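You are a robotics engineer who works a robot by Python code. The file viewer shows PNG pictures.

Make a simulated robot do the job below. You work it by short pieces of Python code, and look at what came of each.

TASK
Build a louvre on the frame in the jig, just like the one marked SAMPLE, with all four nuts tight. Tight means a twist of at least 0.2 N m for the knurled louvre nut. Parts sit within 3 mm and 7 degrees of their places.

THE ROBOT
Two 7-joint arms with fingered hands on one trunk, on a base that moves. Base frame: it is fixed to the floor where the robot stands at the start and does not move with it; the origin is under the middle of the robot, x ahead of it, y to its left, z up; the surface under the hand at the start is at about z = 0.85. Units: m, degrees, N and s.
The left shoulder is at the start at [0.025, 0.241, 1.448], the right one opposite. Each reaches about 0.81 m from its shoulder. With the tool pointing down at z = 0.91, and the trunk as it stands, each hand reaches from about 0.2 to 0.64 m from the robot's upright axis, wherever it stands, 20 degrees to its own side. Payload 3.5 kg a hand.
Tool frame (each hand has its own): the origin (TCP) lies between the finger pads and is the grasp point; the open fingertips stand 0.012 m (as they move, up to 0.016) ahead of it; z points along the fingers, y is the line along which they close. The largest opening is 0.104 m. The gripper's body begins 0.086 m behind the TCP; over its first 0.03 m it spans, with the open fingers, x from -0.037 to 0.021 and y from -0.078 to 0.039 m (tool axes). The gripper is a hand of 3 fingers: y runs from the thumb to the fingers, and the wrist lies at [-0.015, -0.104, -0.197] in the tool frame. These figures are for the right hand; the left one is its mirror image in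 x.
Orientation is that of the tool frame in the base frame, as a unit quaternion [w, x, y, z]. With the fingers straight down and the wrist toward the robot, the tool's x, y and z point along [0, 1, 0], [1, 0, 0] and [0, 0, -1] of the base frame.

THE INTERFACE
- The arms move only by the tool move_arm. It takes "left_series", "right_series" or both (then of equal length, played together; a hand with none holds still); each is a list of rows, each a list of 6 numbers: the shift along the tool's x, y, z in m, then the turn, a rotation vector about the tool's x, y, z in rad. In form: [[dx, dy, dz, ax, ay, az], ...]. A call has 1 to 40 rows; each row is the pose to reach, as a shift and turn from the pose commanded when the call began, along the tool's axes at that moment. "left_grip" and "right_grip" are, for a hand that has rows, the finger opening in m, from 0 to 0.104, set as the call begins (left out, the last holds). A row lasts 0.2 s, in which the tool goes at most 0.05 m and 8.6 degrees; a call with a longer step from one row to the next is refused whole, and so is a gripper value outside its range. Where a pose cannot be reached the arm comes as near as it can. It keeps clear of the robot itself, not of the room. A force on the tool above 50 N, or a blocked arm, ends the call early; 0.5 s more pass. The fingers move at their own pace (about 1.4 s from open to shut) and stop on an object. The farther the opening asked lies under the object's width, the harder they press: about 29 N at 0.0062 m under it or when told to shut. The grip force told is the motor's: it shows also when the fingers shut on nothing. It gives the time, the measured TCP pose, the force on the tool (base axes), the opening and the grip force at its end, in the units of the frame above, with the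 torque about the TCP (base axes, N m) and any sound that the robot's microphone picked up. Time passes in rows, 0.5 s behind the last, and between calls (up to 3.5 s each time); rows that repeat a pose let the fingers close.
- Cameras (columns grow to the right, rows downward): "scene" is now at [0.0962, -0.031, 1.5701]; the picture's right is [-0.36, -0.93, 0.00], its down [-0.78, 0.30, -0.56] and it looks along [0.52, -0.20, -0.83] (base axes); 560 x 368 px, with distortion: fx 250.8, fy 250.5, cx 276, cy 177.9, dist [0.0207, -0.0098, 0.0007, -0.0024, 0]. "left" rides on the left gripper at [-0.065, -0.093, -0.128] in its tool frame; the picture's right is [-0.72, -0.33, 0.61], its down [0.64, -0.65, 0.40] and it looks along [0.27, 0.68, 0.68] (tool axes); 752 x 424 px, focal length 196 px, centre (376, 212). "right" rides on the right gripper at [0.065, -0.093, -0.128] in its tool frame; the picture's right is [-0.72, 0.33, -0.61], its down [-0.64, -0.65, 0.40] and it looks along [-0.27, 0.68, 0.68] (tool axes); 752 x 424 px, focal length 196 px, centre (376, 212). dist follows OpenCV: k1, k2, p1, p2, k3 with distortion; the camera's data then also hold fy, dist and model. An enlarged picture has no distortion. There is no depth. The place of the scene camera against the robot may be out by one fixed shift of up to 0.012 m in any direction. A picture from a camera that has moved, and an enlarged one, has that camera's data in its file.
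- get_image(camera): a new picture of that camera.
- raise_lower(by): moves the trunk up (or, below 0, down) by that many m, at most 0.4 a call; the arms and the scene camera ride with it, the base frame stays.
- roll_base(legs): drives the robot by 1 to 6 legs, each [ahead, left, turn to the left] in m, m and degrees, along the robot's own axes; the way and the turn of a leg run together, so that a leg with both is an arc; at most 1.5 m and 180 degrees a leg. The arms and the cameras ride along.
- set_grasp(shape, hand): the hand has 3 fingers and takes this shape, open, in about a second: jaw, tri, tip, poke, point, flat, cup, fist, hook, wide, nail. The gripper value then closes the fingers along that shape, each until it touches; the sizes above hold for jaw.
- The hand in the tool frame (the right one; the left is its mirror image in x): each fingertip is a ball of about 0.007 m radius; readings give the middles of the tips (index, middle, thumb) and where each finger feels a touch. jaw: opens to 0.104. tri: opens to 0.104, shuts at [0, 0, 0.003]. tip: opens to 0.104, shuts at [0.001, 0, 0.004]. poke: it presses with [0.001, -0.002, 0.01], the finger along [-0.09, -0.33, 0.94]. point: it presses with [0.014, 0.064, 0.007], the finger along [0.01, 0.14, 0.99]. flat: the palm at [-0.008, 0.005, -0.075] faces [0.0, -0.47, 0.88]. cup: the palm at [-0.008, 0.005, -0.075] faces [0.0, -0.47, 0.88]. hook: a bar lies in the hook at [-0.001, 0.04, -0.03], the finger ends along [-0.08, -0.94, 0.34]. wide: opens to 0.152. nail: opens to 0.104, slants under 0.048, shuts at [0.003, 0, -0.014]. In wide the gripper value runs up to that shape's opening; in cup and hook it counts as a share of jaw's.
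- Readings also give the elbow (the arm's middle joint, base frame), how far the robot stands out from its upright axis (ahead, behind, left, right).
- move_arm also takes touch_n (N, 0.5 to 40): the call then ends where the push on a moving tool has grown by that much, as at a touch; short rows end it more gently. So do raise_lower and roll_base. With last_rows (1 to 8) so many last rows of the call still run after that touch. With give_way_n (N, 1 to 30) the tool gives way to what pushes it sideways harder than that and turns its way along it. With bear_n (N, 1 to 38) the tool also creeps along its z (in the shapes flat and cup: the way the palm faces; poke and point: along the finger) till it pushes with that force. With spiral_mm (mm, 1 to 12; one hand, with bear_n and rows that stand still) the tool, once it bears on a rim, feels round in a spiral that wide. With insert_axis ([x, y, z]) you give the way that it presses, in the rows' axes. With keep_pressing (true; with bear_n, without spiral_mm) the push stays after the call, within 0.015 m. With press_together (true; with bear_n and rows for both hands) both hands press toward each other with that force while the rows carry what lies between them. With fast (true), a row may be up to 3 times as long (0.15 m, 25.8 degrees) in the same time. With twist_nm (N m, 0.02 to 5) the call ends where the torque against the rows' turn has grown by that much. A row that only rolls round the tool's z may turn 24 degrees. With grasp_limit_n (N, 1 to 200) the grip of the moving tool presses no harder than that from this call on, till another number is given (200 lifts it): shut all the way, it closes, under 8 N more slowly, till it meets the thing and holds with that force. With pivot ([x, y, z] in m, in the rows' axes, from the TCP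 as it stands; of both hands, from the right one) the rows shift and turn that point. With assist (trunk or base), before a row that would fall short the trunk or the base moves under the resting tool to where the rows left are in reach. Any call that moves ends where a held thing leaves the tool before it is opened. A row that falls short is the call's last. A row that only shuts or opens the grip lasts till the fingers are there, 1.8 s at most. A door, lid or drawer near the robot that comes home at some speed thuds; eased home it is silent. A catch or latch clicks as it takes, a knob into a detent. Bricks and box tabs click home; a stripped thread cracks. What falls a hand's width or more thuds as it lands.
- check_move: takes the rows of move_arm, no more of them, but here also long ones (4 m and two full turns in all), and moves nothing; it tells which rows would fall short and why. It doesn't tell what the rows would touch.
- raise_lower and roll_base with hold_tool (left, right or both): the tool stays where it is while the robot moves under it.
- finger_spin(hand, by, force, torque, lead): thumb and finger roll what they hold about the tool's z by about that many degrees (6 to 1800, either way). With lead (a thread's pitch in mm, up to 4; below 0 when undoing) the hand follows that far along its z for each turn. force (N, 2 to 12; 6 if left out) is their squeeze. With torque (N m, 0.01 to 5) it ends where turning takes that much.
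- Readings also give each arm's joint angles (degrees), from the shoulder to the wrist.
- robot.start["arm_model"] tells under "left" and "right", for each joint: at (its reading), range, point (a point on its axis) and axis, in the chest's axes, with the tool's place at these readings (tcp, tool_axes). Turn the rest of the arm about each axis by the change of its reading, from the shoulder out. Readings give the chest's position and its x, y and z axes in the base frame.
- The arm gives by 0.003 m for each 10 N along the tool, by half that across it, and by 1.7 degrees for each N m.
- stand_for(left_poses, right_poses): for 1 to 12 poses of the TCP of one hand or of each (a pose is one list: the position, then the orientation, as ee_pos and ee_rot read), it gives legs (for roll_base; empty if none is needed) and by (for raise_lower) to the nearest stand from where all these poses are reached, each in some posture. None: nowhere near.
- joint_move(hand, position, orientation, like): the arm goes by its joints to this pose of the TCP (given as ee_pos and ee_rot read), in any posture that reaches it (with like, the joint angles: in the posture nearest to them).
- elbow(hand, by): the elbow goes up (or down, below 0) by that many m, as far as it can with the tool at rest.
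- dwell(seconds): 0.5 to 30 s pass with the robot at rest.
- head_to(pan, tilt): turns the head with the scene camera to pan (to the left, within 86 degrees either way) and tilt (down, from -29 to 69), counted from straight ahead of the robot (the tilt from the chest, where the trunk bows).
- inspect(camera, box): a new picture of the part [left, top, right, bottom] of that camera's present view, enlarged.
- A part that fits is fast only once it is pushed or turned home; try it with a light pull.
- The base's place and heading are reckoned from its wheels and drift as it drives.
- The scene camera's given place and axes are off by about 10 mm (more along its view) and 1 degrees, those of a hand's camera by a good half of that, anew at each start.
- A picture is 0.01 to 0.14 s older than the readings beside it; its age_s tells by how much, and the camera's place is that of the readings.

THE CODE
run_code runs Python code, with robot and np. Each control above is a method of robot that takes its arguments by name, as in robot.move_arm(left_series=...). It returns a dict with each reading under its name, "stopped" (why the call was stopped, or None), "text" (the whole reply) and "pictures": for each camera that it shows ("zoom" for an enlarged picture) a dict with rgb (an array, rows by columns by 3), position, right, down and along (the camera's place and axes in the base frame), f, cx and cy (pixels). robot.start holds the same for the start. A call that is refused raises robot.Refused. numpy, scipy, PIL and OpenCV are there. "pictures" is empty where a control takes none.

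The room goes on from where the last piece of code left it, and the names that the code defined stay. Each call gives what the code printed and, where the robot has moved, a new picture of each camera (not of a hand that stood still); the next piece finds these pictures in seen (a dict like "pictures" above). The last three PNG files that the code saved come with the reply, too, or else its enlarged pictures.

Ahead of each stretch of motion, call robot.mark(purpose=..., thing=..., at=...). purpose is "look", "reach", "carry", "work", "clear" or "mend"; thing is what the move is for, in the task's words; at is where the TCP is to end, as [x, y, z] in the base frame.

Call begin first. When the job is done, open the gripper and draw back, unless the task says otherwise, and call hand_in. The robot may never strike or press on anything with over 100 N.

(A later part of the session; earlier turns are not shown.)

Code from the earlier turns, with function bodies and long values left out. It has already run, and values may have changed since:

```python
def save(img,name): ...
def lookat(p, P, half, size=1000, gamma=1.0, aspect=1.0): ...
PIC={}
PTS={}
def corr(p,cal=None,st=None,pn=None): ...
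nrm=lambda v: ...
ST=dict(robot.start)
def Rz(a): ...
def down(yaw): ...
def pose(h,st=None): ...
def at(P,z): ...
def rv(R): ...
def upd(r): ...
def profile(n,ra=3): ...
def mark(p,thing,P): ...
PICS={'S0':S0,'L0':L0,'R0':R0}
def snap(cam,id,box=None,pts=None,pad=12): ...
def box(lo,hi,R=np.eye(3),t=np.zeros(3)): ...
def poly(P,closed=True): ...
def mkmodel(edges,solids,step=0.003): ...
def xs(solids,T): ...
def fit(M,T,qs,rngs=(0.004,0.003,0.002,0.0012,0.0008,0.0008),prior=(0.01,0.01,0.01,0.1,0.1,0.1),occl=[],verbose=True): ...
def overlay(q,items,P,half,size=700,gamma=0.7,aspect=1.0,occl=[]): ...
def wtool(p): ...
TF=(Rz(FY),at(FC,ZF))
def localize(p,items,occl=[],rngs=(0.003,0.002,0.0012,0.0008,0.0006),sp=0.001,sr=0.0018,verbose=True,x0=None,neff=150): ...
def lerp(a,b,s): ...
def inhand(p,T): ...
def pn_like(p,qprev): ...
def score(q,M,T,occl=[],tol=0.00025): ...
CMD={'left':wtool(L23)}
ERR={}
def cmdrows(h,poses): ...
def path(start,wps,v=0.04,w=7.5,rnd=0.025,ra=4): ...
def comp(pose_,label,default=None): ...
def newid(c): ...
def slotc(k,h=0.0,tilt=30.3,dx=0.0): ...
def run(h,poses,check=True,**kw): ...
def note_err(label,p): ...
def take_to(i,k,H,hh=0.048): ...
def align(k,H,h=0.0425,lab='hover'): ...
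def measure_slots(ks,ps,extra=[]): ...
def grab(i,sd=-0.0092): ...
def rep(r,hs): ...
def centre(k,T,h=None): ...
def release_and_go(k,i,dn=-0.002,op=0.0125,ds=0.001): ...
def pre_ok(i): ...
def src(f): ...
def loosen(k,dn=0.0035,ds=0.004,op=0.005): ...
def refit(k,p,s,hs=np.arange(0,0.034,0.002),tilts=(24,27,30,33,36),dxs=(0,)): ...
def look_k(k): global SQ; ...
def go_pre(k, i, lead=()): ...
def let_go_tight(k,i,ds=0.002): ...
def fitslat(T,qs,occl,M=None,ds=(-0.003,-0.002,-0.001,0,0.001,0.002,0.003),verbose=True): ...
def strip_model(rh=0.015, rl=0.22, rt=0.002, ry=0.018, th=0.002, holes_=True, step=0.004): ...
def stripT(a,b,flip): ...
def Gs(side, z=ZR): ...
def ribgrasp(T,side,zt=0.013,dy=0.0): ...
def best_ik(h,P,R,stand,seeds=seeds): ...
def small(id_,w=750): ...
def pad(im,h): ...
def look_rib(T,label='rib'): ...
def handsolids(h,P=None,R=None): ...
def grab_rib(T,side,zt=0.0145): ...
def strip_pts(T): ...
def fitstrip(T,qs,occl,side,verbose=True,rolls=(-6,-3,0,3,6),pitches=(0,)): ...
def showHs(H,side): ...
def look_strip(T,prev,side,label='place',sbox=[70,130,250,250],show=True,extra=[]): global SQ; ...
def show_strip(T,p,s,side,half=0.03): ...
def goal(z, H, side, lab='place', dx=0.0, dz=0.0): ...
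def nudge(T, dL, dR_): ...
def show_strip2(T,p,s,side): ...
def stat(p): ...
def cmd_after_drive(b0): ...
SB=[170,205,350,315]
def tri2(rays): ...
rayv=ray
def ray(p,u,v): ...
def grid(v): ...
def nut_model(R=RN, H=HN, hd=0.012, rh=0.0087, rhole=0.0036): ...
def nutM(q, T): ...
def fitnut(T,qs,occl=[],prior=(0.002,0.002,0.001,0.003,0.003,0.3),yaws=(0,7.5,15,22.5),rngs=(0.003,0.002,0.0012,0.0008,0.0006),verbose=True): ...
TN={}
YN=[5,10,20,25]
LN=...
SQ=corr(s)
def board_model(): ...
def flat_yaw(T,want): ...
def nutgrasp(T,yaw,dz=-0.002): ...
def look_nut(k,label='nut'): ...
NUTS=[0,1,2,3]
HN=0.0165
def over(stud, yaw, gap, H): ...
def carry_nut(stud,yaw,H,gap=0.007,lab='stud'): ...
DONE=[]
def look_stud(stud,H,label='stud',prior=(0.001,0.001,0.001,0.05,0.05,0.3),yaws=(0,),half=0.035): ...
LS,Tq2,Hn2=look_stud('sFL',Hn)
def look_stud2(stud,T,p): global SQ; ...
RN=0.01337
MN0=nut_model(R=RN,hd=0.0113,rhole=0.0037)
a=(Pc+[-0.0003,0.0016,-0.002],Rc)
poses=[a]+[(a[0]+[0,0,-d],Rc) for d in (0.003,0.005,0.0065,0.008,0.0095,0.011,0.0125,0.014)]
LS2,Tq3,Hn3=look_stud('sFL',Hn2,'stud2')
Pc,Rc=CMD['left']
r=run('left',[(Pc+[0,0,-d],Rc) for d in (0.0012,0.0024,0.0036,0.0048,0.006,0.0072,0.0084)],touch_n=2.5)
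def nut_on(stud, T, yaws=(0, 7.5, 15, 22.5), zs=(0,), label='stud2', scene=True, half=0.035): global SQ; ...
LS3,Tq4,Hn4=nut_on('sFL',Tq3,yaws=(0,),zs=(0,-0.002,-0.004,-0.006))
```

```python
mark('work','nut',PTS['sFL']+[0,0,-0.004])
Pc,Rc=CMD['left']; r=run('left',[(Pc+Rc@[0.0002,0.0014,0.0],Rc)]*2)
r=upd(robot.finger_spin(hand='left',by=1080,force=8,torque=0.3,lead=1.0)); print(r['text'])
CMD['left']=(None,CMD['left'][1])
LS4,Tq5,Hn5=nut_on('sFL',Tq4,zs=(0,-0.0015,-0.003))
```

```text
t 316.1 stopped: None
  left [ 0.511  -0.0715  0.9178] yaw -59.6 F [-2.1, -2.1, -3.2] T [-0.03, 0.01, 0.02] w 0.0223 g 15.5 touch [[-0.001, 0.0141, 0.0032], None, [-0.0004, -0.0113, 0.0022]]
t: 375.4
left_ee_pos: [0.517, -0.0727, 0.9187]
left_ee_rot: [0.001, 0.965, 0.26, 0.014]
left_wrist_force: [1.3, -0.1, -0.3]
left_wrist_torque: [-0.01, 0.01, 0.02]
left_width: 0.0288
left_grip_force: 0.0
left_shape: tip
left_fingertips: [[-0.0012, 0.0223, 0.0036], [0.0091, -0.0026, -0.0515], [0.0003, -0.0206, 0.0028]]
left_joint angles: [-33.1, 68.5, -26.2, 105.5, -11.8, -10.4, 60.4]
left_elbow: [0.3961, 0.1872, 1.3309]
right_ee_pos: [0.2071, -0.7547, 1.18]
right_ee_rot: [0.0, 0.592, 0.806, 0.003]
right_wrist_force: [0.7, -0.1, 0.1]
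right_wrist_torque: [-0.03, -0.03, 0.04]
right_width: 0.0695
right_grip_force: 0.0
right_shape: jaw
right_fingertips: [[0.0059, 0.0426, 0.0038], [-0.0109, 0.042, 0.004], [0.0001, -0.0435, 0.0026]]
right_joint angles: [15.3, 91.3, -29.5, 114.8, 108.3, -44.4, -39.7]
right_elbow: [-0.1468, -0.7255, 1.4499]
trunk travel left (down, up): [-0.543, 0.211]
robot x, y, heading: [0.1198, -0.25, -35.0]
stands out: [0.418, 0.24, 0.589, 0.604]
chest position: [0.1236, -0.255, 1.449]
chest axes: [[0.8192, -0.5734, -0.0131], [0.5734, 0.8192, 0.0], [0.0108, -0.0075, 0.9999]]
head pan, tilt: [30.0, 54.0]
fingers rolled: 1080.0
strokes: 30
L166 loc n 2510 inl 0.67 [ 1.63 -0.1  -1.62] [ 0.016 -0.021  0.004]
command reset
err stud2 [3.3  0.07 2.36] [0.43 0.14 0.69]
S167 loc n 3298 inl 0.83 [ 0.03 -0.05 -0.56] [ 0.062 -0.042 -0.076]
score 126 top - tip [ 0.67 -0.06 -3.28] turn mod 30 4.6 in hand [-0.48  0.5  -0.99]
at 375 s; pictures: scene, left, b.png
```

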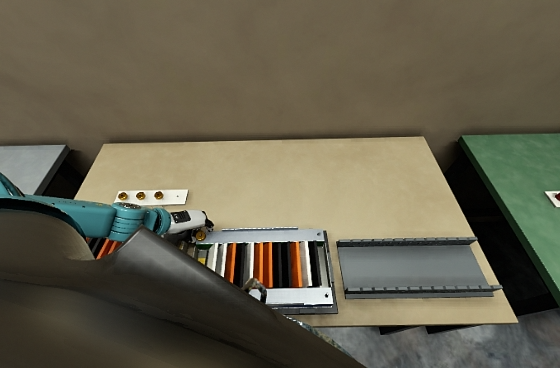

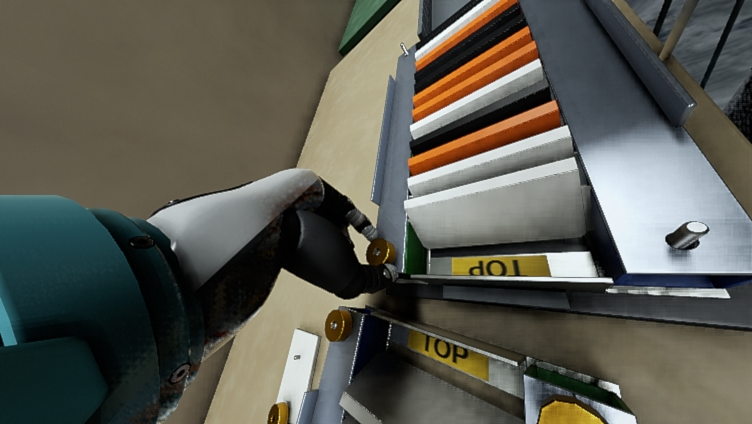

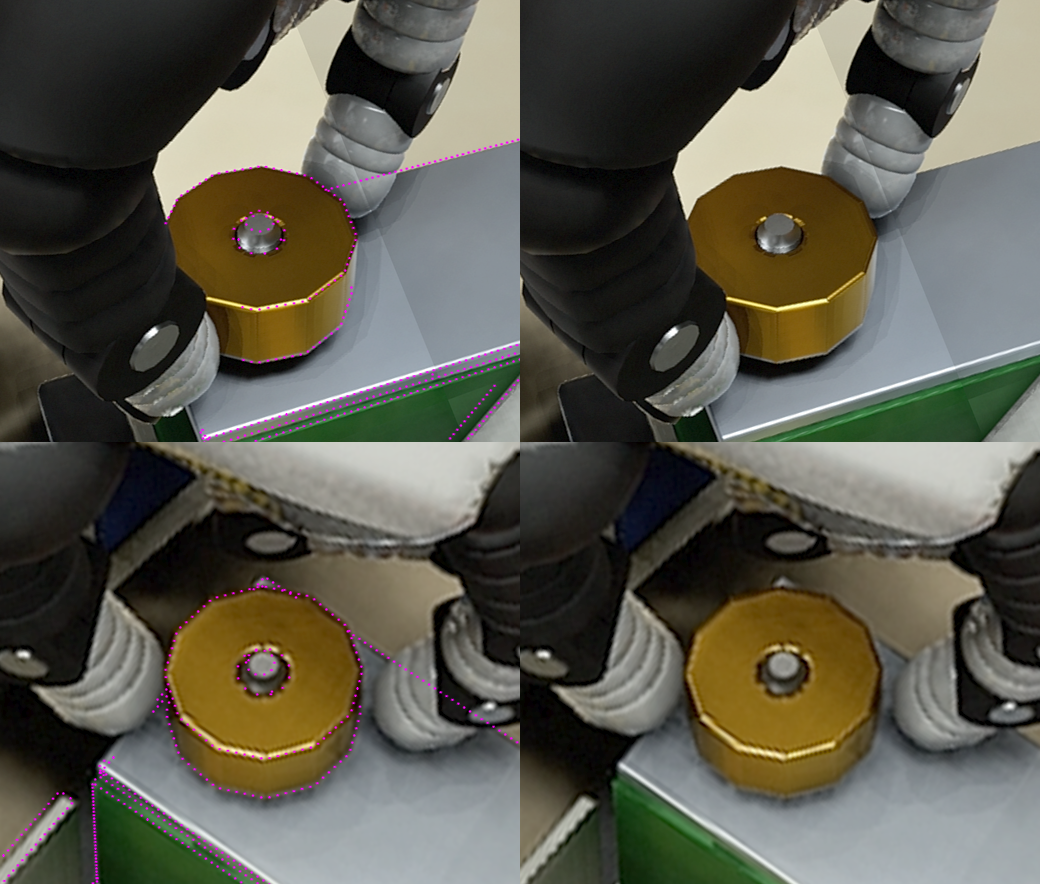

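```python
q=corr(LS4)
ps_=snap('left',newid('L'),[300,220,460,360]); PIC[ps_['id']]=pn_like(ps_,q); q2=corr(ps_)
cS=np.array([0.5672,-0.0005,0.9095])
vs=[lookat(q2,PTS['sFL']+[0,0,-0.006],0.018,700,0.6),lookat(q2,cS+[0,0,-0.004],0.018,700,0.6)]
save(np.hstack([v['rgb'] for v in vs]),'b.png')
for v in vs: print(np.degrees(np.arcsin(-v['along'][2])).round(1))
print(tri2([rayv(lookat(corr(PICS['L149']),np.array([0.566,0.006,0.903]),0.025,500),(311,751-500)),rayv(lookat(corr(PICS['R9']),np.array([0.566,0.006,0.903]),0.025,500),(287,815-500)),rayv(lookat(corr(PICS['L124']),np.array([0.566,0.006,0.903]),0.025,500),(254,732-500))]))
```

```text
48.1
40.2
(array([ 0.564 , -0.0108,  0.9116]), [1.84, 0.53, 1.98])
at 375 s; pictures: b.png
```

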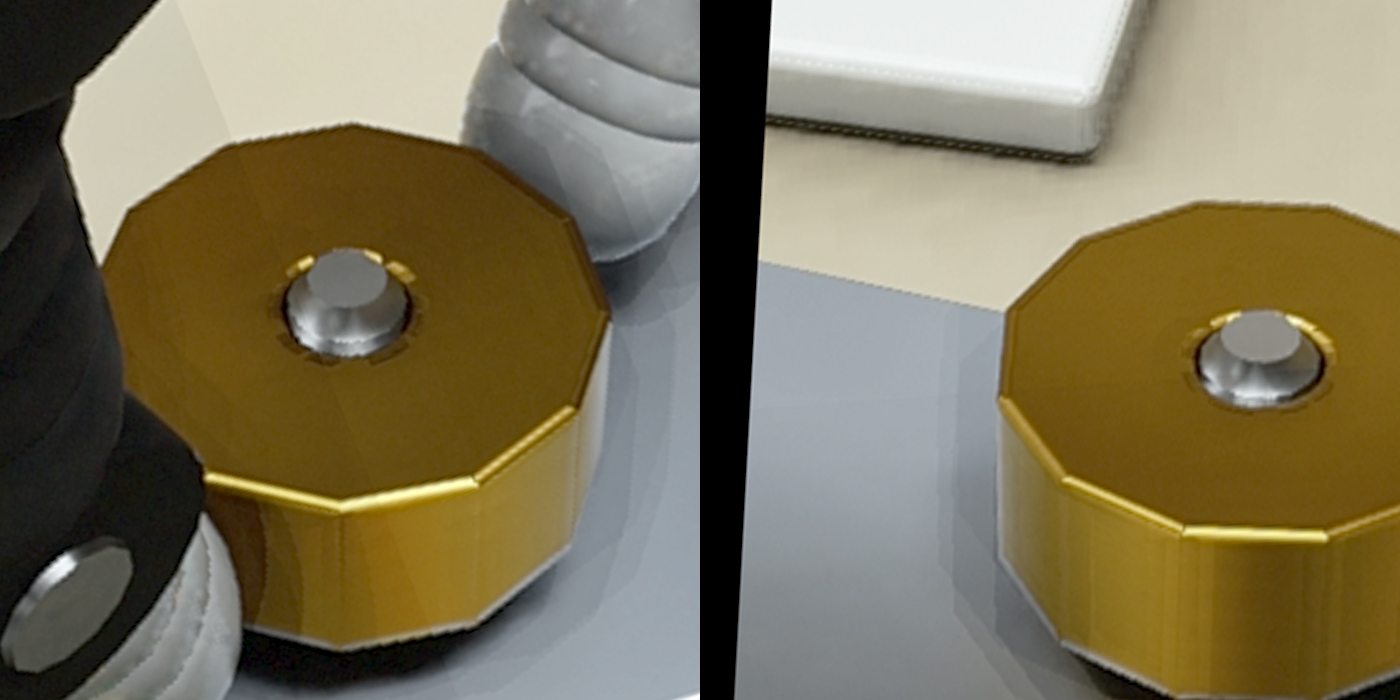

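```python
def twist(deg,step,nm,pivot=(0,0,0),lead=0.0,**kw):
    n=int(round(deg/step)); rows=[[0,0,lead*1e-3*step*(i+1)/360,0,0,float(np.radians(step*(i+1)))] for i in range(n)]
    y0=pose('left')[1]
    r=upd(robot.move_arm(left_series=rows,twist_nm=nm,pivot=[float(x) for x in pivot],**kw)); rep(r,['left'])
    R1=pose('left')[1]; d=np.degrees(rv(y0.T@R1))[2]; print('turned',round(d,1),'tips',ST['left_fingertips'],'sound',r.get('sound'))
    Rc=CMD['left'][1]; CMD['left']=(None,Rc@Rz(d if r['stopped'] else step*n)); return r
r=upd(robot.move_arm(left_series=[[0,0,0,0,0,0]]*2,left_grip=0.0,grasp_limit_n=200)); rep(r,['left']); print(ST['left_fingertips'])
r=twist(60,3,0.28,pivot=(-0.0003,0.0004,0))
print([l for l in r['text'].split('\n') if 'right' not in l][:14])
LS5,Tq6,Hn6=nut_on('sFL',Tq5,zs=(0,))
```

```text
t 376.8 stopped: None
  left [ 0.5116 -0.0715  0.9153] yaw -59.6 F [0.1, 1.01, 0.28] T [0.0, -0.01, 0.03] w 0.0202 g 29.2 touch [[-0.0018, 0.0136, 0.0031], None, [0.0017, -0.0115, 0.0026]]
[[-0.0006, 0.0164, 0.0032], [0.0087, -0.0041, -0.0549], [0.0004, -0.0161, 0.0029]]
t 381.3 stopped: None
  left [ 0.5133 -0.0722  0.9134] yaw -119.4 F [3.2, -0.8, 0.3] T [-0.02, -0.01, 0.17] w 0.02 g 28.7 touch [[-0.0019, 0.0135, 0.0036], None, [-0.0016, -0.0113, 0.0028]]
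turned 59.8 tips [[-0.0006, 0.0164, 0.0032], [0.0088, -0.0018, -0.0587], [-0.0032, -0.0171, 0.0038]] sound None
['t: 381.3', 'left_ee_pos: [0.5191, -0.0726, 0.9164]', 'left_ee_rot: [-0.004, 0.967, -0.255, 0.017]', 'left_wrist_force: [3.2, -0.8, 0.3]', 'left_wrist_torque: [-0.02, -0.01, 0.17]', 'left_width: 0.02', 'left_grip_force: 28.7', 'left_shape: tip', 'left_fingertips: [[-0.0006, 0.0164, 0.0032], [0.0088, -0.0018, -0.0587], [-0.0032, -0.0171, 0.0038]]', 'left_touch: [[-0.0019, 0.0135, 0.0036], -, [-0.0016, -0.0113, 0.0028]]', 'left_joint angles: [24.7, 74.0, -81.1, 89.5, -47.6, 31.9, 63.9]', 'left_elbow: [0.4831, 0.1345, 1.3515]', "left joints allow a turn about the tool's z of: [210.0, -170.0]", 'trunk travel left (down, up): [-0.543, 0.211]']
L169 loc n 1884 inl 0.60 [ 1.81 -1.22 -1.  ] [-0.036 -0.126  0.039]
command reset
err stud2 [3.3  0.07 2.36] [ 0.09 -0.37  0.93]
S170 loc n 3301 inl 0.83 [-0.17 -0.12 -0.52] [ 0.06 -0.07 -0.07]
score 88 top - tip [ 0.    0.   -2.95] turn mod 30 14.9 in hand [-1.85  0.45 -1.55]
at 381 s; pictures: scene, left, b.png
```

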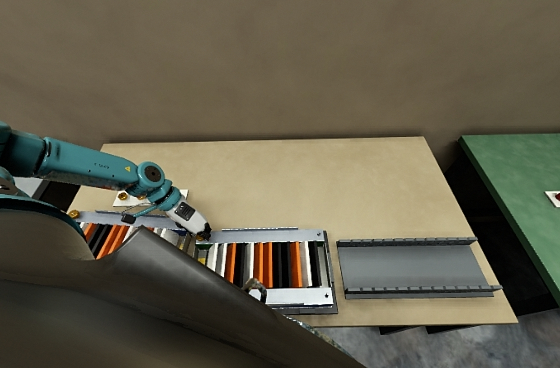

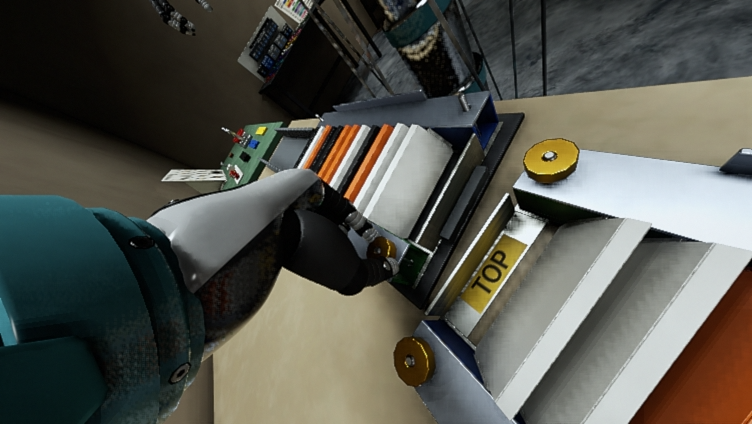

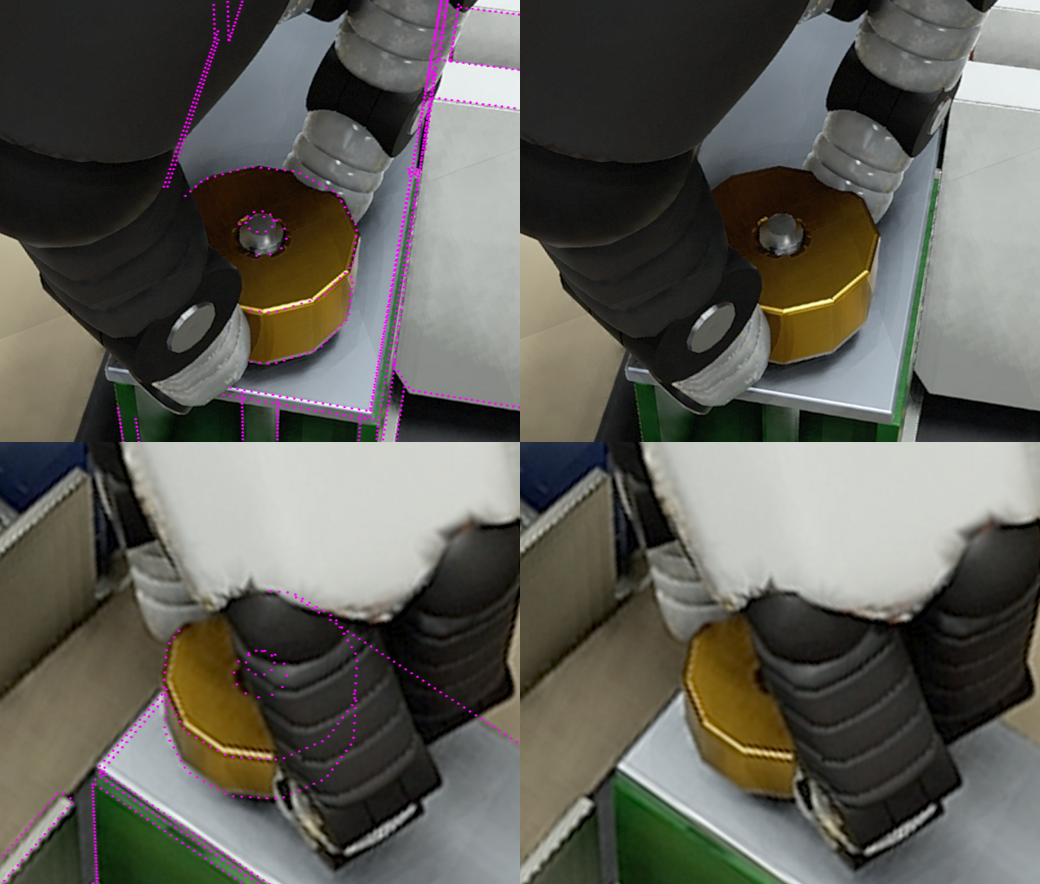

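```python
r=twist(45,3,0.13,pivot=(-0.001,0.0004,0))
d=upd(robot.dwell(seconds=0.5)); print(d['left_wrist_torque'],d['left_wrist_force'],d.get('left_mean force'))
LS6,Tq7,Hn7=nut_on('sFL',Tq6,zs=(0,),scene=False)
```

```text
t 384.5 stopped: stopped in row 9 (left hand): the torque grew by the amount asked; the commanded pose is now the measured one
  left [ 0.5129 -0.0722  0.9134] yaw -142.8 F [1.1, 1.1, 0.5] T [-0.06, 0.02, 0.3] w 0.019 g 29.8 touch [[-0.0012, 0.0141, 0.0028], None, [-0.0013, -0.0124, 0.0027]]
turned 23.4 tips [[-0.0003, 0.0169, 0.0033], [0.0088, -0.0018, -0.0587], [-0.0021, -0.0178, 0.0036]] sound None
[-0.09, 0.05, 0.32] [0.9, 0.1, 0.1] [0.93, 0.07, -0.2]
L171 loc n 1091 inl 0.57 [ 0.68 -2.15 -1.17] [ 0.051 -0.211  0.046]
command reset
err stud2 [3.3  0.07 2.36] [ 0.15 -0.17  0.95]
score 45 top - tip [-0.1  -0.   -2.92] turn mod 30 16.4 in hand [-1.64  0.26 -2.09]
at 385 s; pictures: scene, left, b.png
```

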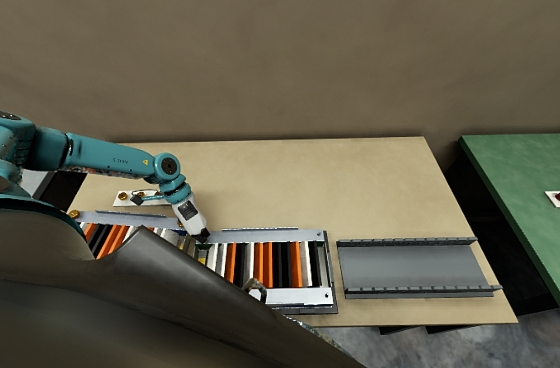

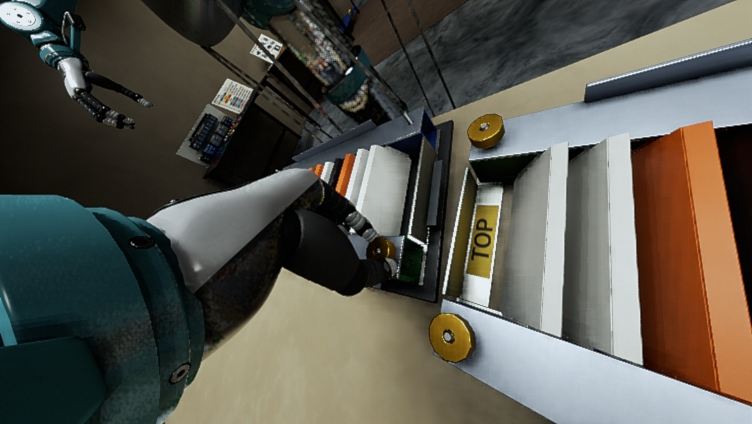

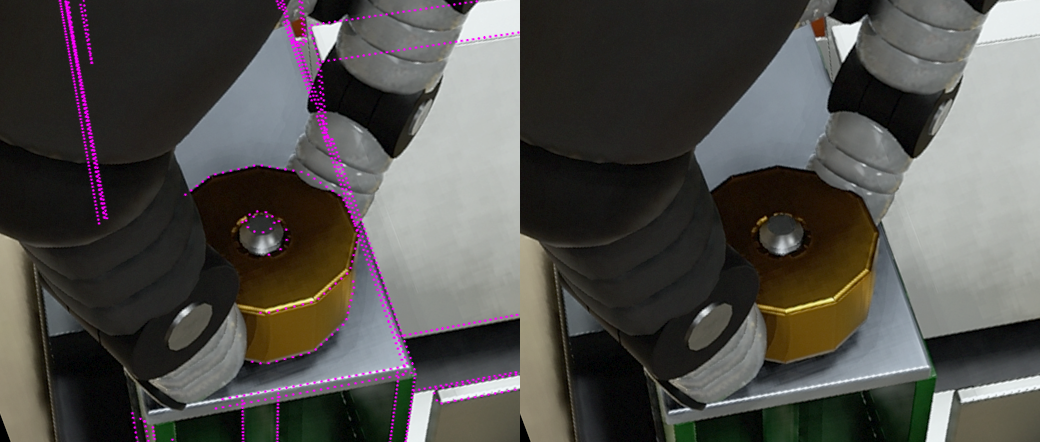

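```python
DONE.append((MN0,(Tq7[0],at(PTS['sFL'],0.9162))))
TORQ={'sFL':0.31}
q=corr(LN); ocN=handsolids('left',*wtool(LN))
res=[]
for hw in (0.0293,0.0296,0.03):
    for hl in (0.1193,0.1197,0.1203):
        M=mkmodel([a+(0.004,) for a in poly([[-hw,-hl,0],[hw,-hl,0],[hw,hl,0],[-hw,hl,0]])],[box([-hw,-hl,-0.006],[hw,hl,0])])
        T=fit(M,(Rz(-3.46),np.array([0.6952,0.1283,0.8535])),[q],rngs=(0.0012,0.0008),prior=(0.002,0.002,0.000002,0.000002,0.000002,0.02),occl=ocN,verbose=False); res.append((score(q,M,T,ocN),hw,hl,M,T))
b_=max(res,key=lambda a:a[0]); MBD,TBD=b_[3:]; print(b_[:3],TBD[1])
for k in (2,3): TN[k]=fitnut((TN[k][0],at(TN[k][1],0.8698)),[q],occl=ocN if k==2 else [],yaws=(0,),prior=(0.001,0.001,0.000002,0.000002,0.000002,0.3),rngs=(0.002,0.0012,0.0008,0.0006))
TN[1]=(TN[1][0],at(TBD[1]+TBD[0]@[0,-0.03,0],0.8698)); print([ (TBD[0].T@(TN[k][1]-TBD[1])).round(4) for k in (1,2,3)])
def chk(wps):
    ps=[];cur=CMD['left']
    for w in wps: ps+=[lerp(cur,w,s) for s in (0.25,0.5,0.75,1)]; cur=w
    rows=cmdrows('left',ps); return robot.check_move(left_series=rows)['text']
Pc,Rc=CMD['left']
for stud,k,y0,y1 in (('sNR',1,-30,-115),('sFR',2,-88,-170),('sNL',3,-60,-145)):
    print(stud,chk([(at(Pc,0.97),Rc),(at(TN[k][1],0.95),down(-60)),(at(TN[k][1],0.868),down(YN[k])),(at(TN[k][1],0.97),down(YN[k])),(at(PTS[stud],0.97),down(y0)),(at(PTS[stud],0.914),down(y0)),(at(PTS[stud],0.914),down(y1))])[:500])
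```

```text
(90.7130256553077, 0.0296, 0.1197) [0.6953 0.1279 0.8535]
nut [60] [0.6976 0.1586 0.8698] [ 0.  -0.  -4.2]
nut [87] [0.7012 0.2188 0.8698] [ 0.  -0.   1.2]
[array([-0.    , -0.03  ,  0.0163]), array([0.0005, 0.0308, 0.0163]), array([0.0004, 0.0912, 0.0163])]
sNR left hand would fall short: row 20 (row 20: the arm would meet the robot's body; short by 0.018 m and 1.0 degrees; another posture of the arm reaches the last pose; with assist the robot looks for a place from which the rows are in reach)
left fingertips at the last pose, as now bent (base frame): [[0.334, -0.414, 0.916], [0.35, -0.4, 0.978], [0.347, -0.382, 0.916]]
sFR every row is in reach
left fingertips at the last pose, as now bent (base frame): [[0.485, -0.41, 0.917], [0.505, -0.415, 0.979], [0.518, -0.402, 0.917]]
sNL left hand would fall short: row 8, 9, 10 (row 8: joint 4 at its end (1 is at the shoulder); short by 0.07 m and 16.0 degrees; another posture of the arm reaches the last pose; with assist the robot looks for a place from which the rows are in reach)
left fingertips at the last pose, as now bent (base frame): [[0.347, -0.073, 0.917], [0.367, -0.069, 0.979], [0.374, -0.052, 0.917]]
at 385 s; pictures: scene
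```

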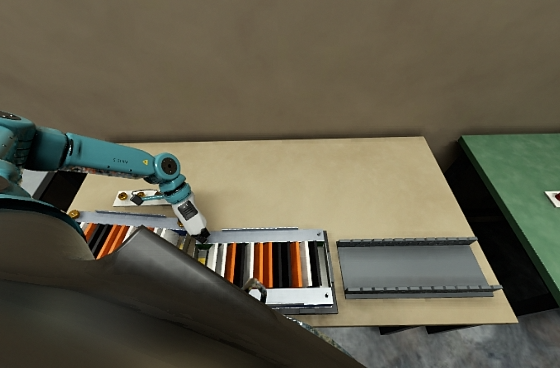

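```python
for stud,k,y0,y1 in (('sNR',1,-38,-115),('sNR',1,-45,-120),('sNR',1,-55,-120),('sNL',3,-60,-145),('sNL',3,-40,-130)):
    print(stud,y0,chk([(at(Pc,0.97),Rc),(np.array([0.6,0.02,0.96]),down(-50)),(at(TN[k][1],0.93),down(YN[k])),(at(TN[k][1],0.868),down(YN[k])),(at(TN[k][1],0.97),down(YN[k])),(at(PTS[stud],0.97),down(y0)),(at(PTS[stud],0.914),down(y0)),(at(PTS[stud],0.914),down(y1))]).split('\n')[0][:400])
```

```text
sNR -38 every row is in reach
sNR -45 every row is in reach
sNR -55 every row is in reach
sNL -60 every row is in reach
sNL -40 every row is in reach
at 385 s; pictures: scene
```

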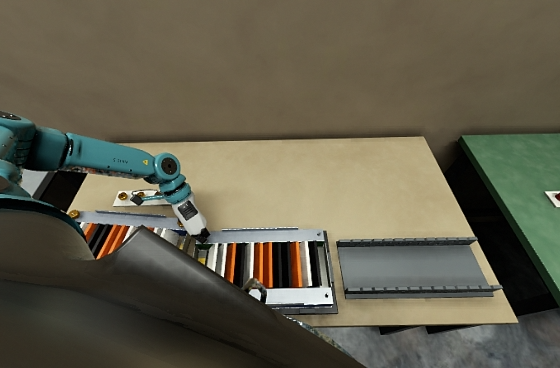

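```python
def nutgrasp(T,yaw,dz=-0.0012): R=down(yaw); return T[1]+[0,0,dz]-R@[-0.0003,0.0003,0],R
def to_nut(k,op=0.040,via=[]):
    yaw=flat_yaw(TN[k],YN[k]); g=nutgrasp(TN[k],yaw); pre=comp((g[0]+[0,0,0.022],g[1]),'nut')
    Pc,Rc=CMD['left']; a=(Pc+[0,0,0.001],Rc); d=nrm(at(pre[0]-Pc,0))
    y0=np.degrees(np.arctan2(Rc[1,1],Rc[0,1])); y0=y0-360 if y0>90 else y0
    yy=lambda s: down(y0+(yaw-y0)*s)
    wp=[(a[0]+[0,0,0.028],Rc),(at(a[0]+d*0.015,0.965),yy(0.08)),(at((a[0]+pre[0])/2,0.965),yy(0.55)),(at(pre[0]-d*0.015,0.945),yy(0.97)),(pre[0]+[0,0,0.015],pre[1]),pre]
    poses=[a,a]+path(a,wp,v=0.042,w=8.2,rnd=0.02,ra=4)+[pre]; print(len(poses),'rows')
    mark('reach','nut',g[0]); r=run('left',poses,left_grip=op); print(ST['left_joint angles']); return r
def look_nut(k,label='nut',refit=True):
    p=snap('left',newid('L'),pts=[TBD[1]+TBD[0]@[x,y,z] for x in (-0.04,0.04) for y in (-0.13,0,0.13) for z in (0,0.03)],pad=10)
    occ=handsolids('left'); items=[(MBD,TBD)]+[(MN0,TN[j]) for j in NUTS]
    localize(p,items,occ,rngs=(0.004,0.003,0.002,0.0012,0.0008,0.0006)); note_err(label,p)
    Pt,Rt=wtool(p)
    if refit: TN[k]=fitnut(TN[k],[corr(p)],occl=handsolids('left',Pt,Rt)[:2],prior=(0.001,0.001,0.000002,0.000002,0.000002,0.3),rngs=(0.002,0.0012,0.0008,0.0006)); items=[(MBD,TBD)]+[(MN0,TN[j]) for j in NUTS]
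    tips=np.array(ST['left_fingertips'])[[0,2]]@Rt.T+Pt; print('tips rel. nut (tool axes)',((tips-TN[k][1])@Rt*1000).round(1).tolist())
    save(np.hstack([overlay(corr(p),items,TN[k][1]+[0,0.0,0],0.09,600,occl=occ),overlay(corr(p),items,TN[k][1],0.035,600)]),'b.png'); return p
ERR['nut']=(np.array([0.0015,0.0026,0.003]),ERR['nutg'][1])
to_nut(1); LN=look_nut(1)
```

```text
28 rows
t 392.8 stopped: None
  left [0.6926 0.097  0.8926] yaw 9.5 F [0.1, 0.5, 0.0] T [0.0, 0.0, 0.02] w 0.042 g 0.0 touch None
[-12.1, 65.4, -32.5, 71.9, 7.4, -24.1, 96.8]
L172 loc n 209 inl 0.82 [-0.25 -0.06 -2.35] [0.115 0.098 0.027]
err nut [2.   2.39 3.23] [ 0.09 -0.09  0.39]
nut [66, 65, 65, 66] [0.694  0.0981 0.8698] [-0.4 -0.8 25.8]
tips rel. nut (tool axes) [[-0.5, 26.7, -16.9], [-0.2, -28.3, -18.1]]
at 393 s; pictures: scene, left, b.png
```

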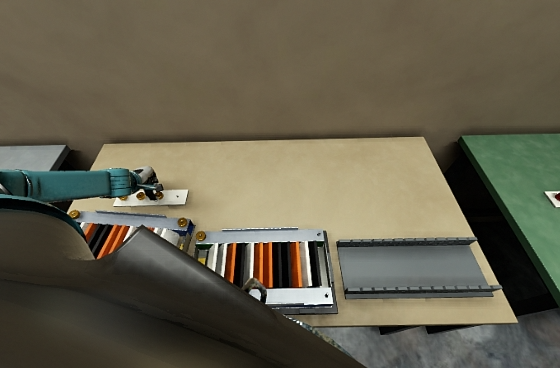

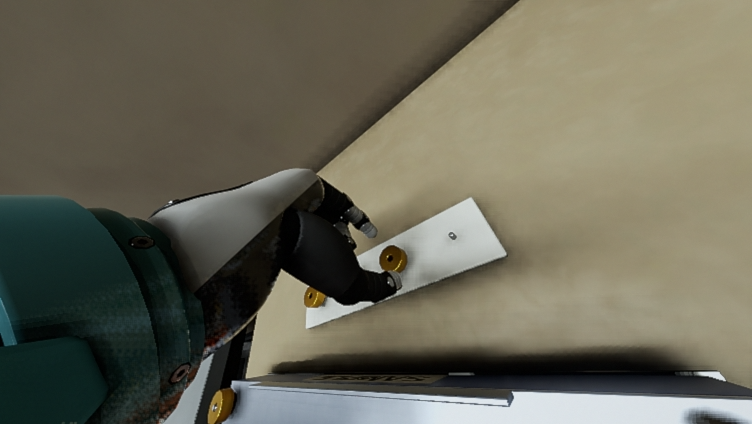

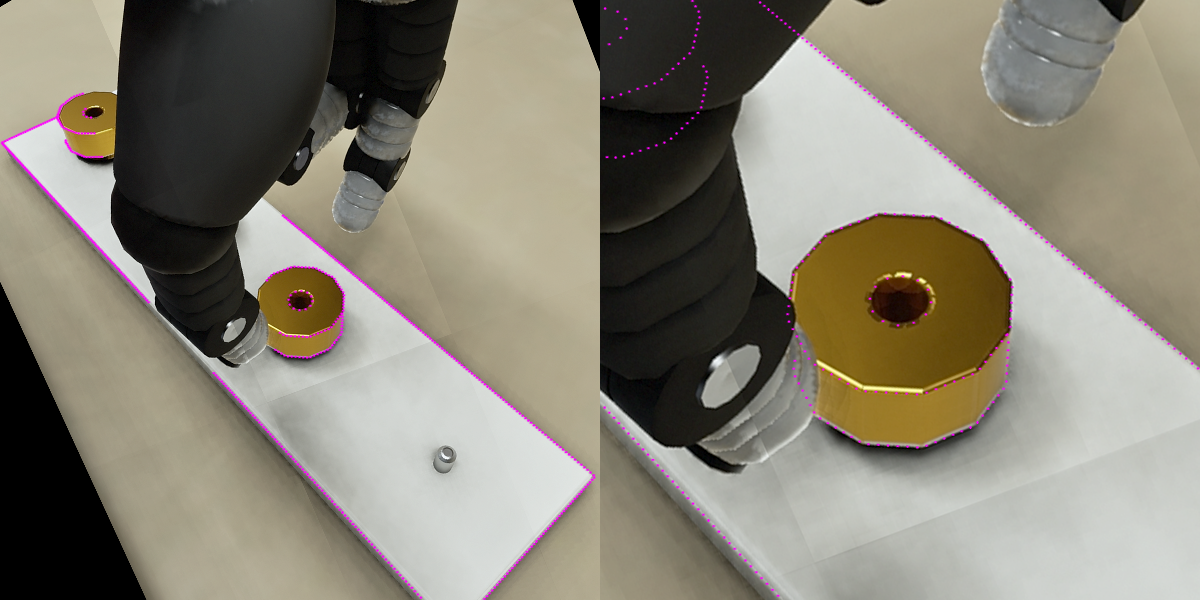

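```python
def grab_nut(k):
    g=nutgrasp(TN[k],flat_yaw(TN[k],YN[k])); b=comp(g,'nut'); a=CMD['left']
    r=run('left',[lerp(a,b,s) for s in profile(5,2)],touch_n=3); assert r['stopped'] is None
    r=run('left',[b]*3,left_grip=0.0,grasp_limit_n=16); print(ST['left_fingertips'])
    t=ST['left_touch']; assert t and t[0] and t[2] and ST['left_width']>0.018
    p=look_nut(k,'nutg',refit=False); Pt,Rt=wtool(p)
    T=fitnut(TN[k],[corr(p)],occl=handsolids('left',Pt,Rt)[:1],yaws=(0,),prior=(0.002,0.002,0.00002,0.05,0.05,0.3)); H=inhand(p,T)
    print('in hand',(H[1]*1000).round(2),'touch middle',((np.array(t[0])+t[2])*500).round(1)); NUTS.remove(k); return p,T,H
LN3,Tq,Hn=grab_nut(1)
ERR['stud']=(np.array([0.003,-0.001,0.002]),ERR['stud'][1])
carry_nut('sNR',-45,Hn,gap=0.008)
LS,Tq2,Hn2=look_stud('sNR',Hn); SS=look_stud2('sNR',Tq2,LS)
```

```text
t 394.4 stopped: None
  left [0.6923 0.0981 0.8707] yaw 10.6 F [-0.1, 0.8, -0.1] T [-0.02, 0.0, -0.01] w 0.042 g 0.0 touch None
t 396.5 stopped: None
  left [0.6924 0.098  0.8706] yaw 10.6 F [0.17, -0.07, -0.07] T [0.01, -0.02, 0.03] w 0.0212 g 16.2 touch [[0.0, 0.0118, 0.0027], None, [0.0011, -0.0122, 0.0036]]
[[0.0001, 0.0169, 0.004], [0.0091, -0.0042, -0.056], [0.0001, -0.0174, 0.0033]]
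L173 loc n 158 inl 0.89 [ 1.24 -0.38 -2.31] [0.083 0.086 0.093]
err nutg [2.28 3.75 3.57] [ 0.17 -0.11  0.33]
tips rel. nut (tool axes) [[1.7, 17.1, 4.9], [1.7, -17.2, 4.2]]
nut [57] [0.6938 0.098  0.8698] [ 0.5  0.4 24.1]
in hand [-1.56 -0.41 -0.86] touch middle [ 0.6 -0.2  3.2]
27 rows
t 402.4 stopped: None
  left [ 0.3349 -0.3966  0.9431] yaw -45.3 F [0.0, 0.5, -0.5] T [-0.02, 0.02, -0.01] w 0.0212 g 15.7 touch [[0.0, 0.0122, 0.0029], None, [0.0003, -0.013, 0.0024]]
[1.7, 15.6, -64.5, 107.5, -24.1, -72.5, 59.3] [[0.0001, 0.0169, 0.004], [0.009, -0.0028, -0.0585], [-0.0007, -0.0173, 0.0012]]
L174 loc n 1635 inl 0.68 [ 2.04 -0.09 -1.32] [ 0.054  0.021 -0.045]
err stud [ 5.79 -0.78  1.95] [0.22 0.21 0.3 ]
nut [53] [ 0.3354 -0.3985  0.9433] [  0.9   0.4 -33.3]
in hand [-1.41 -0.16 -0.77] tilt (world) [-0.2 -1. ] bottom - tip [3.13 0.44 7.87] top - tip [ 3.07  0.17 24.37]
touch middle [ 0.2 -0.4  2.6]
S175 loc n 3007 inl 0.81 [-0.07  0.15 -0.36] [ 0.046 -0.047 -0.063]
at 402 s; pictures: scene, left, b.png, c.png
```

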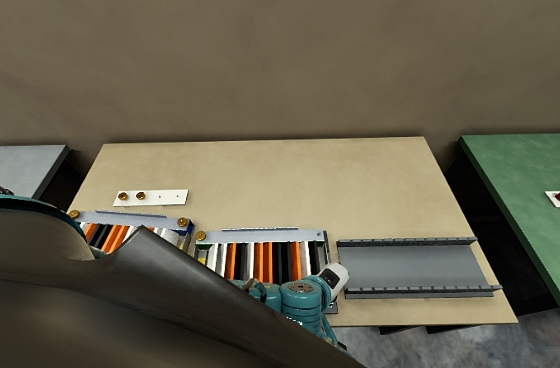

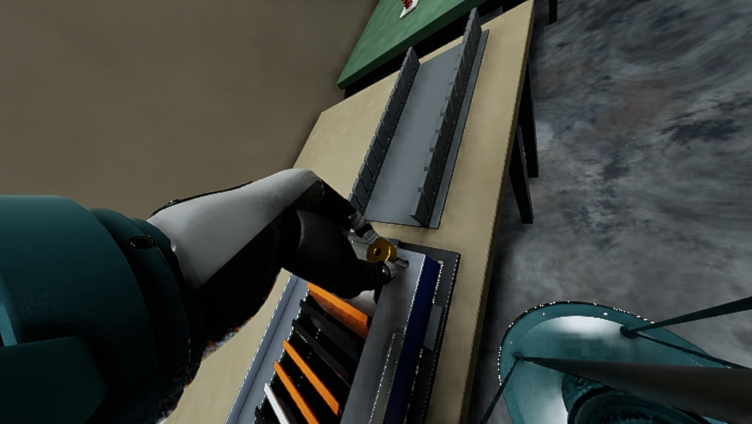

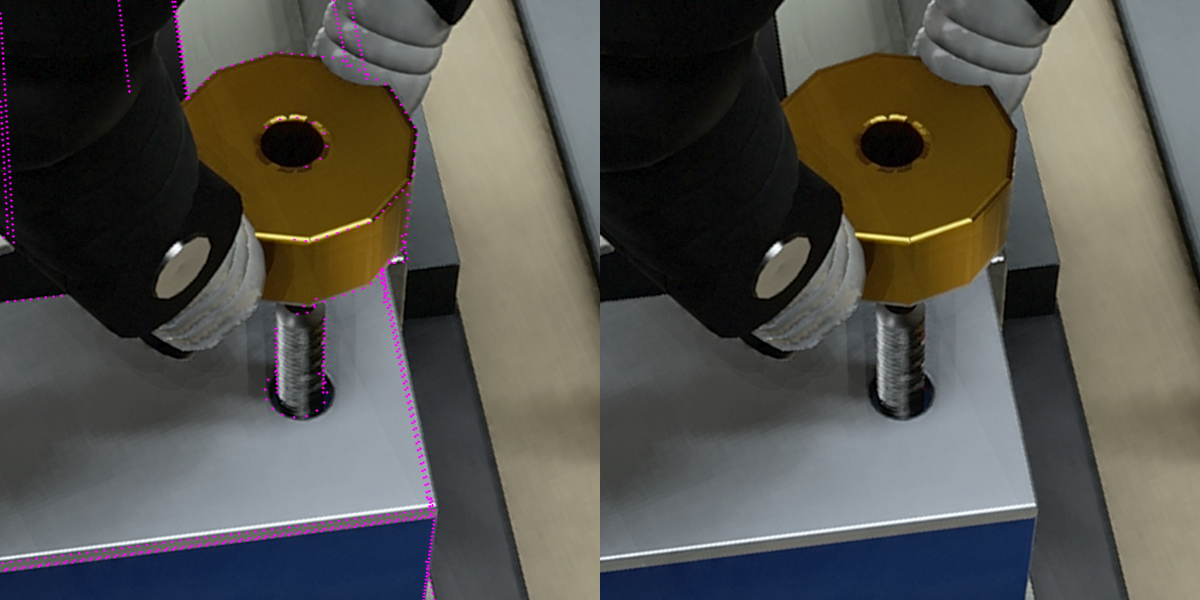

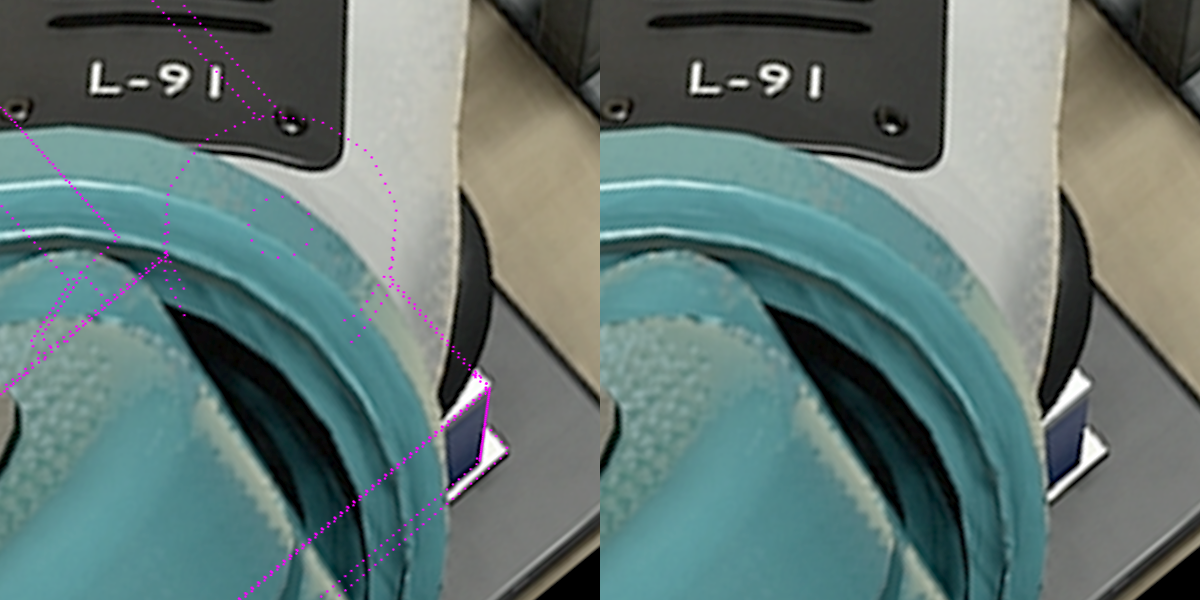

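```python
RQ=[None]
def look_right(stud,T,p,fitit=True):
    s=snap('right',newid('R'),pts=[TF[1]+TF[0]@[x,y,z] for x in (-0.11,0.11) for y in (-0.2,0.2) for z in (0,0.1)],pad=4); Pt,Rt=wtool(p); occ=handsolids('left',Pt,Rt)
    x0=None if RQ[0] is None else pn_like(s,RQ[0])
    localize(s,stat(s)+DONE,occ+xs(MN0['solids'],T),rngs=(0.005,0.004,0.003,0.002,0.0012,0.0008,0.0006),sp=0.002,x0=x0); RQ[0]=corr(s)
    if fitit:
        T=fit(MN0,T,[corr(p),RQ[0]],rngs=(0.002,0.0012,0.0008,0.0006),prior=(0.002,0.002,0.002,0.02,0.02,0.1),occl=occ[:1],verbose=False); print('two views: bottom - tip',((T[1]-T[0][:,2]*HN-PTS[stud])*1000).round(2))
    save(np.hstack([overlay(RQ[0],[(MN0,T)]+stat(s),PTS[stud],0.035,600,occl=occ[:1]),lookat(RQ[0],PTS[stud],0.035,600,0.7)['rgb']]),'c.png'); print('azimuth',np.degrees(np.arctan2(*(PTS[stud]-RQ[0]['position'])[1::-1])).round(1)); return s,T
RS,Tq2b=look_right('sNR',Tq2,LS)
```

```text
R176 loc n 1984 inl 0.82 [ 1.46 -1.08  0.21] [ 0.023 -0.003 -0.089]
two views: bottom - tip [3.09 0.32 7.93]
azimuth 53.4
at 402 s; pictures: c.png
```

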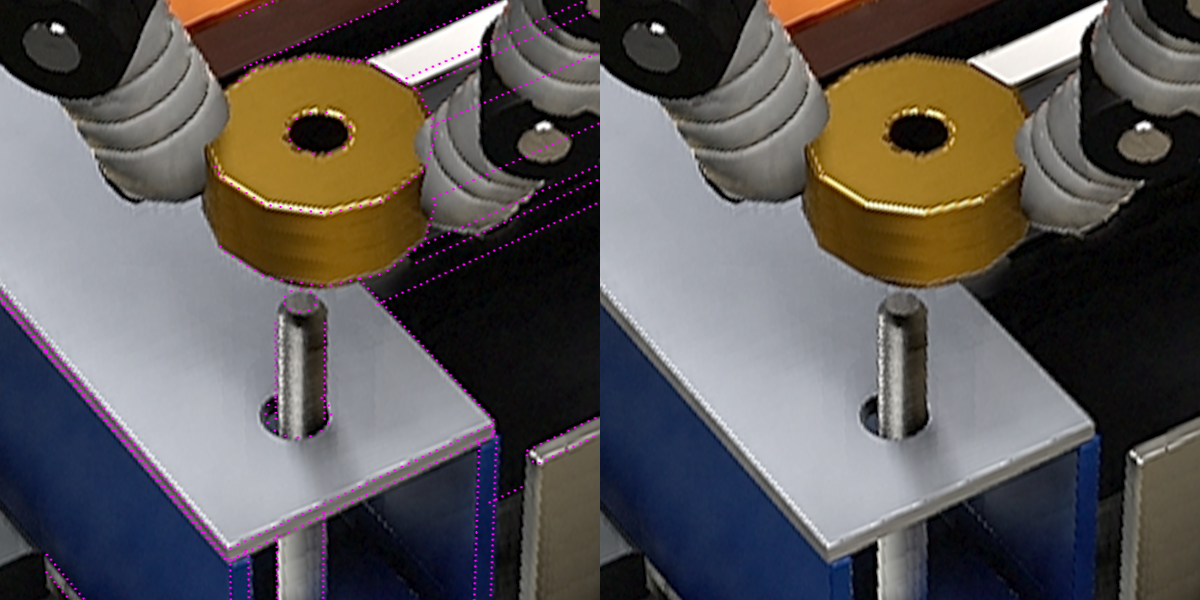

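```python
def set_on(stud,T,bias=(0,0)):
    bot=T[1]-T[0][:,2]*HN; e=bot-PTS[stud]; Pc,Rc=CMD['left']; dxy=np.r_[-e[:2]+np.array(bias),0]
    gap=e[2]; top=gap+HN
    ds=[gap*0.3,gap*0.6,gap-0.001,gap+0.001,gap+0.003,gap+0.006,gap+0.009,gap+0.012,top-0.003,top-0.0018,top-0.0008,top+0.0002]
    poses=[(Pc+dxy*(0.85 if i==0 else 1)+[0,0,-d],Rc) for i,d in enumerate(ds)]
    r=run('left',poses,touch_n=2.5); print(ST['left_fingertips'],r.get('sound')); return r
r=set_on('sNR',Tq2b,bias=(0.00025,-0.00015))
def nut_on(stud,T,yaws=(0,7.5,15,22.5),zs=(0,),label='stud2',other='right',half=0.03,z0=None):
    global SQ
    S_=PTS[stud]; T=(T[0],at(S_,T[1][2] if z0 is None else S_[2]+z0))
    p=snap('left',newid('L'),pts=[S_+[x,y,z] for x in (-0.03,0.03) for y in (-0.03,0.03) for z in (-0.03,0.04)]+[TF[1]+TF[0]@[x,y,0.04] for x in (-0.1,0,0.1) for y in (-0.19,-0.06,0.06,0.19)],pad=6)
    occ=handsolids('left')+xs(MN0['solids'],T); localize(p,stat(p)+DONE,occ,rngs=(0.004,0.003,0.002,0.0012,0.0008,0.0006)); note_err(label,p)
    Pt,Rt=wtool(p); qs=[corr(p)]; oc=handsolids('left',Pt,Rt)[:1]
    if other=='scene':
        s=snap('scene',newid('S'),SB); localize(s,stat(s)+DONE,occ,x0=pn_like(s,SQ),sp=0.0015); SQ=corr(s); qs.append(SQ)
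    elif other=='right':
        s=snap('right',newid('R'),pts=[TF[1]+TF[0]@[x,y,z] for x in (-0.11,0.11) for y in (-0.2,0.2) for z in (0,0.1)],pad=4); localize(s,stat(s)+DONE,occ,x0=pn_like(s,RQ[0]),sp=0.0015); RQ[0]=corr(s); qs.append(RQ[0])
    c=[]
    for z in zs:
        for y in yaws:
            Ta=(Rz(np.degrees(np.arctan2(T[0][1,0],T[0][0,0]))+y),at(S_,T[1][2]+z))
            Ta=fit(MN0,Ta,qs,rngs=(0.0015,0.001,0.0006),prior=(0.00003,0.00003,0.002,0.001,0.001,0.3),occl=oc,verbose=False); c.append((sum(score(q,MN0,Ta,oc) for q in qs),Ta))
    sc,T=max(c,key=lambda a:a[0]); H=inhand(p,T)
    print('score',int(sc),'top - tip',((T[1]-S_)*1000).round(2),'turn mod 30',round(np.degrees(np.arctan2(T[0][1,0],T[0][0,0]))%30,1),'in hand',(H[1]*1000).round(2))
    save(np.vstack([np.hstack([overlay(q,[(MN0,T)]+stat(p),S_+[0,0,-0.004],half,520,aspect=0.85,occl=oc),lookat(q,S_+[0,0,-0.004],half,520,0.7,0.85)['rgb']]) for q in qs]),'b.png')
    return p,T,H
LS3,Tq4,Hn4=nut_on('sNR',Tq2b,yaws=(0,),z0=0.001,zs=(-0.001,0,0.002,0.005))
```

```text
t 405.3 stopped: stopped in row 12 (left hand): the force on the tool changed by as much as was asked; the commanded pose now lies on the row's line, as far along as the tool got
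  left [ 0.332  -0.3977  0.92  ] yaw -45.3 F [-0.4, 0.0, -2.2] T [0.0, 0.0, 0.02] w 0.0209 g 16.0 touch [[-0.0004, 0.0119, 0.0038], None, [-0.0004, -0.0129, 0.0032]]
[[0.0001, 0.0169, 0.004], [0.009, -0.0028, -0.0585], [-0.0014, -0.0181, 0.0029]] None
L177 loc n 1385 inl 0.62 [ 1.41  0.2  -1.28] [-0.024  0.075 -0.063]
command reset
err stud2 [ 5.79 -0.78  1.95] [0.29 0.28 0.4 ]
R178 loc n 1807 inl 0.80 [ 1.71 -1.42  0.23] [ 0.045  0.023 -0.077]
score 105 top - tip [ 0.02 -0.32  1.87] turn mod 30 28.1 in hand [-1.92 -0.23 -0.79]
at 405 s; pictures: scene, left, b.png
```

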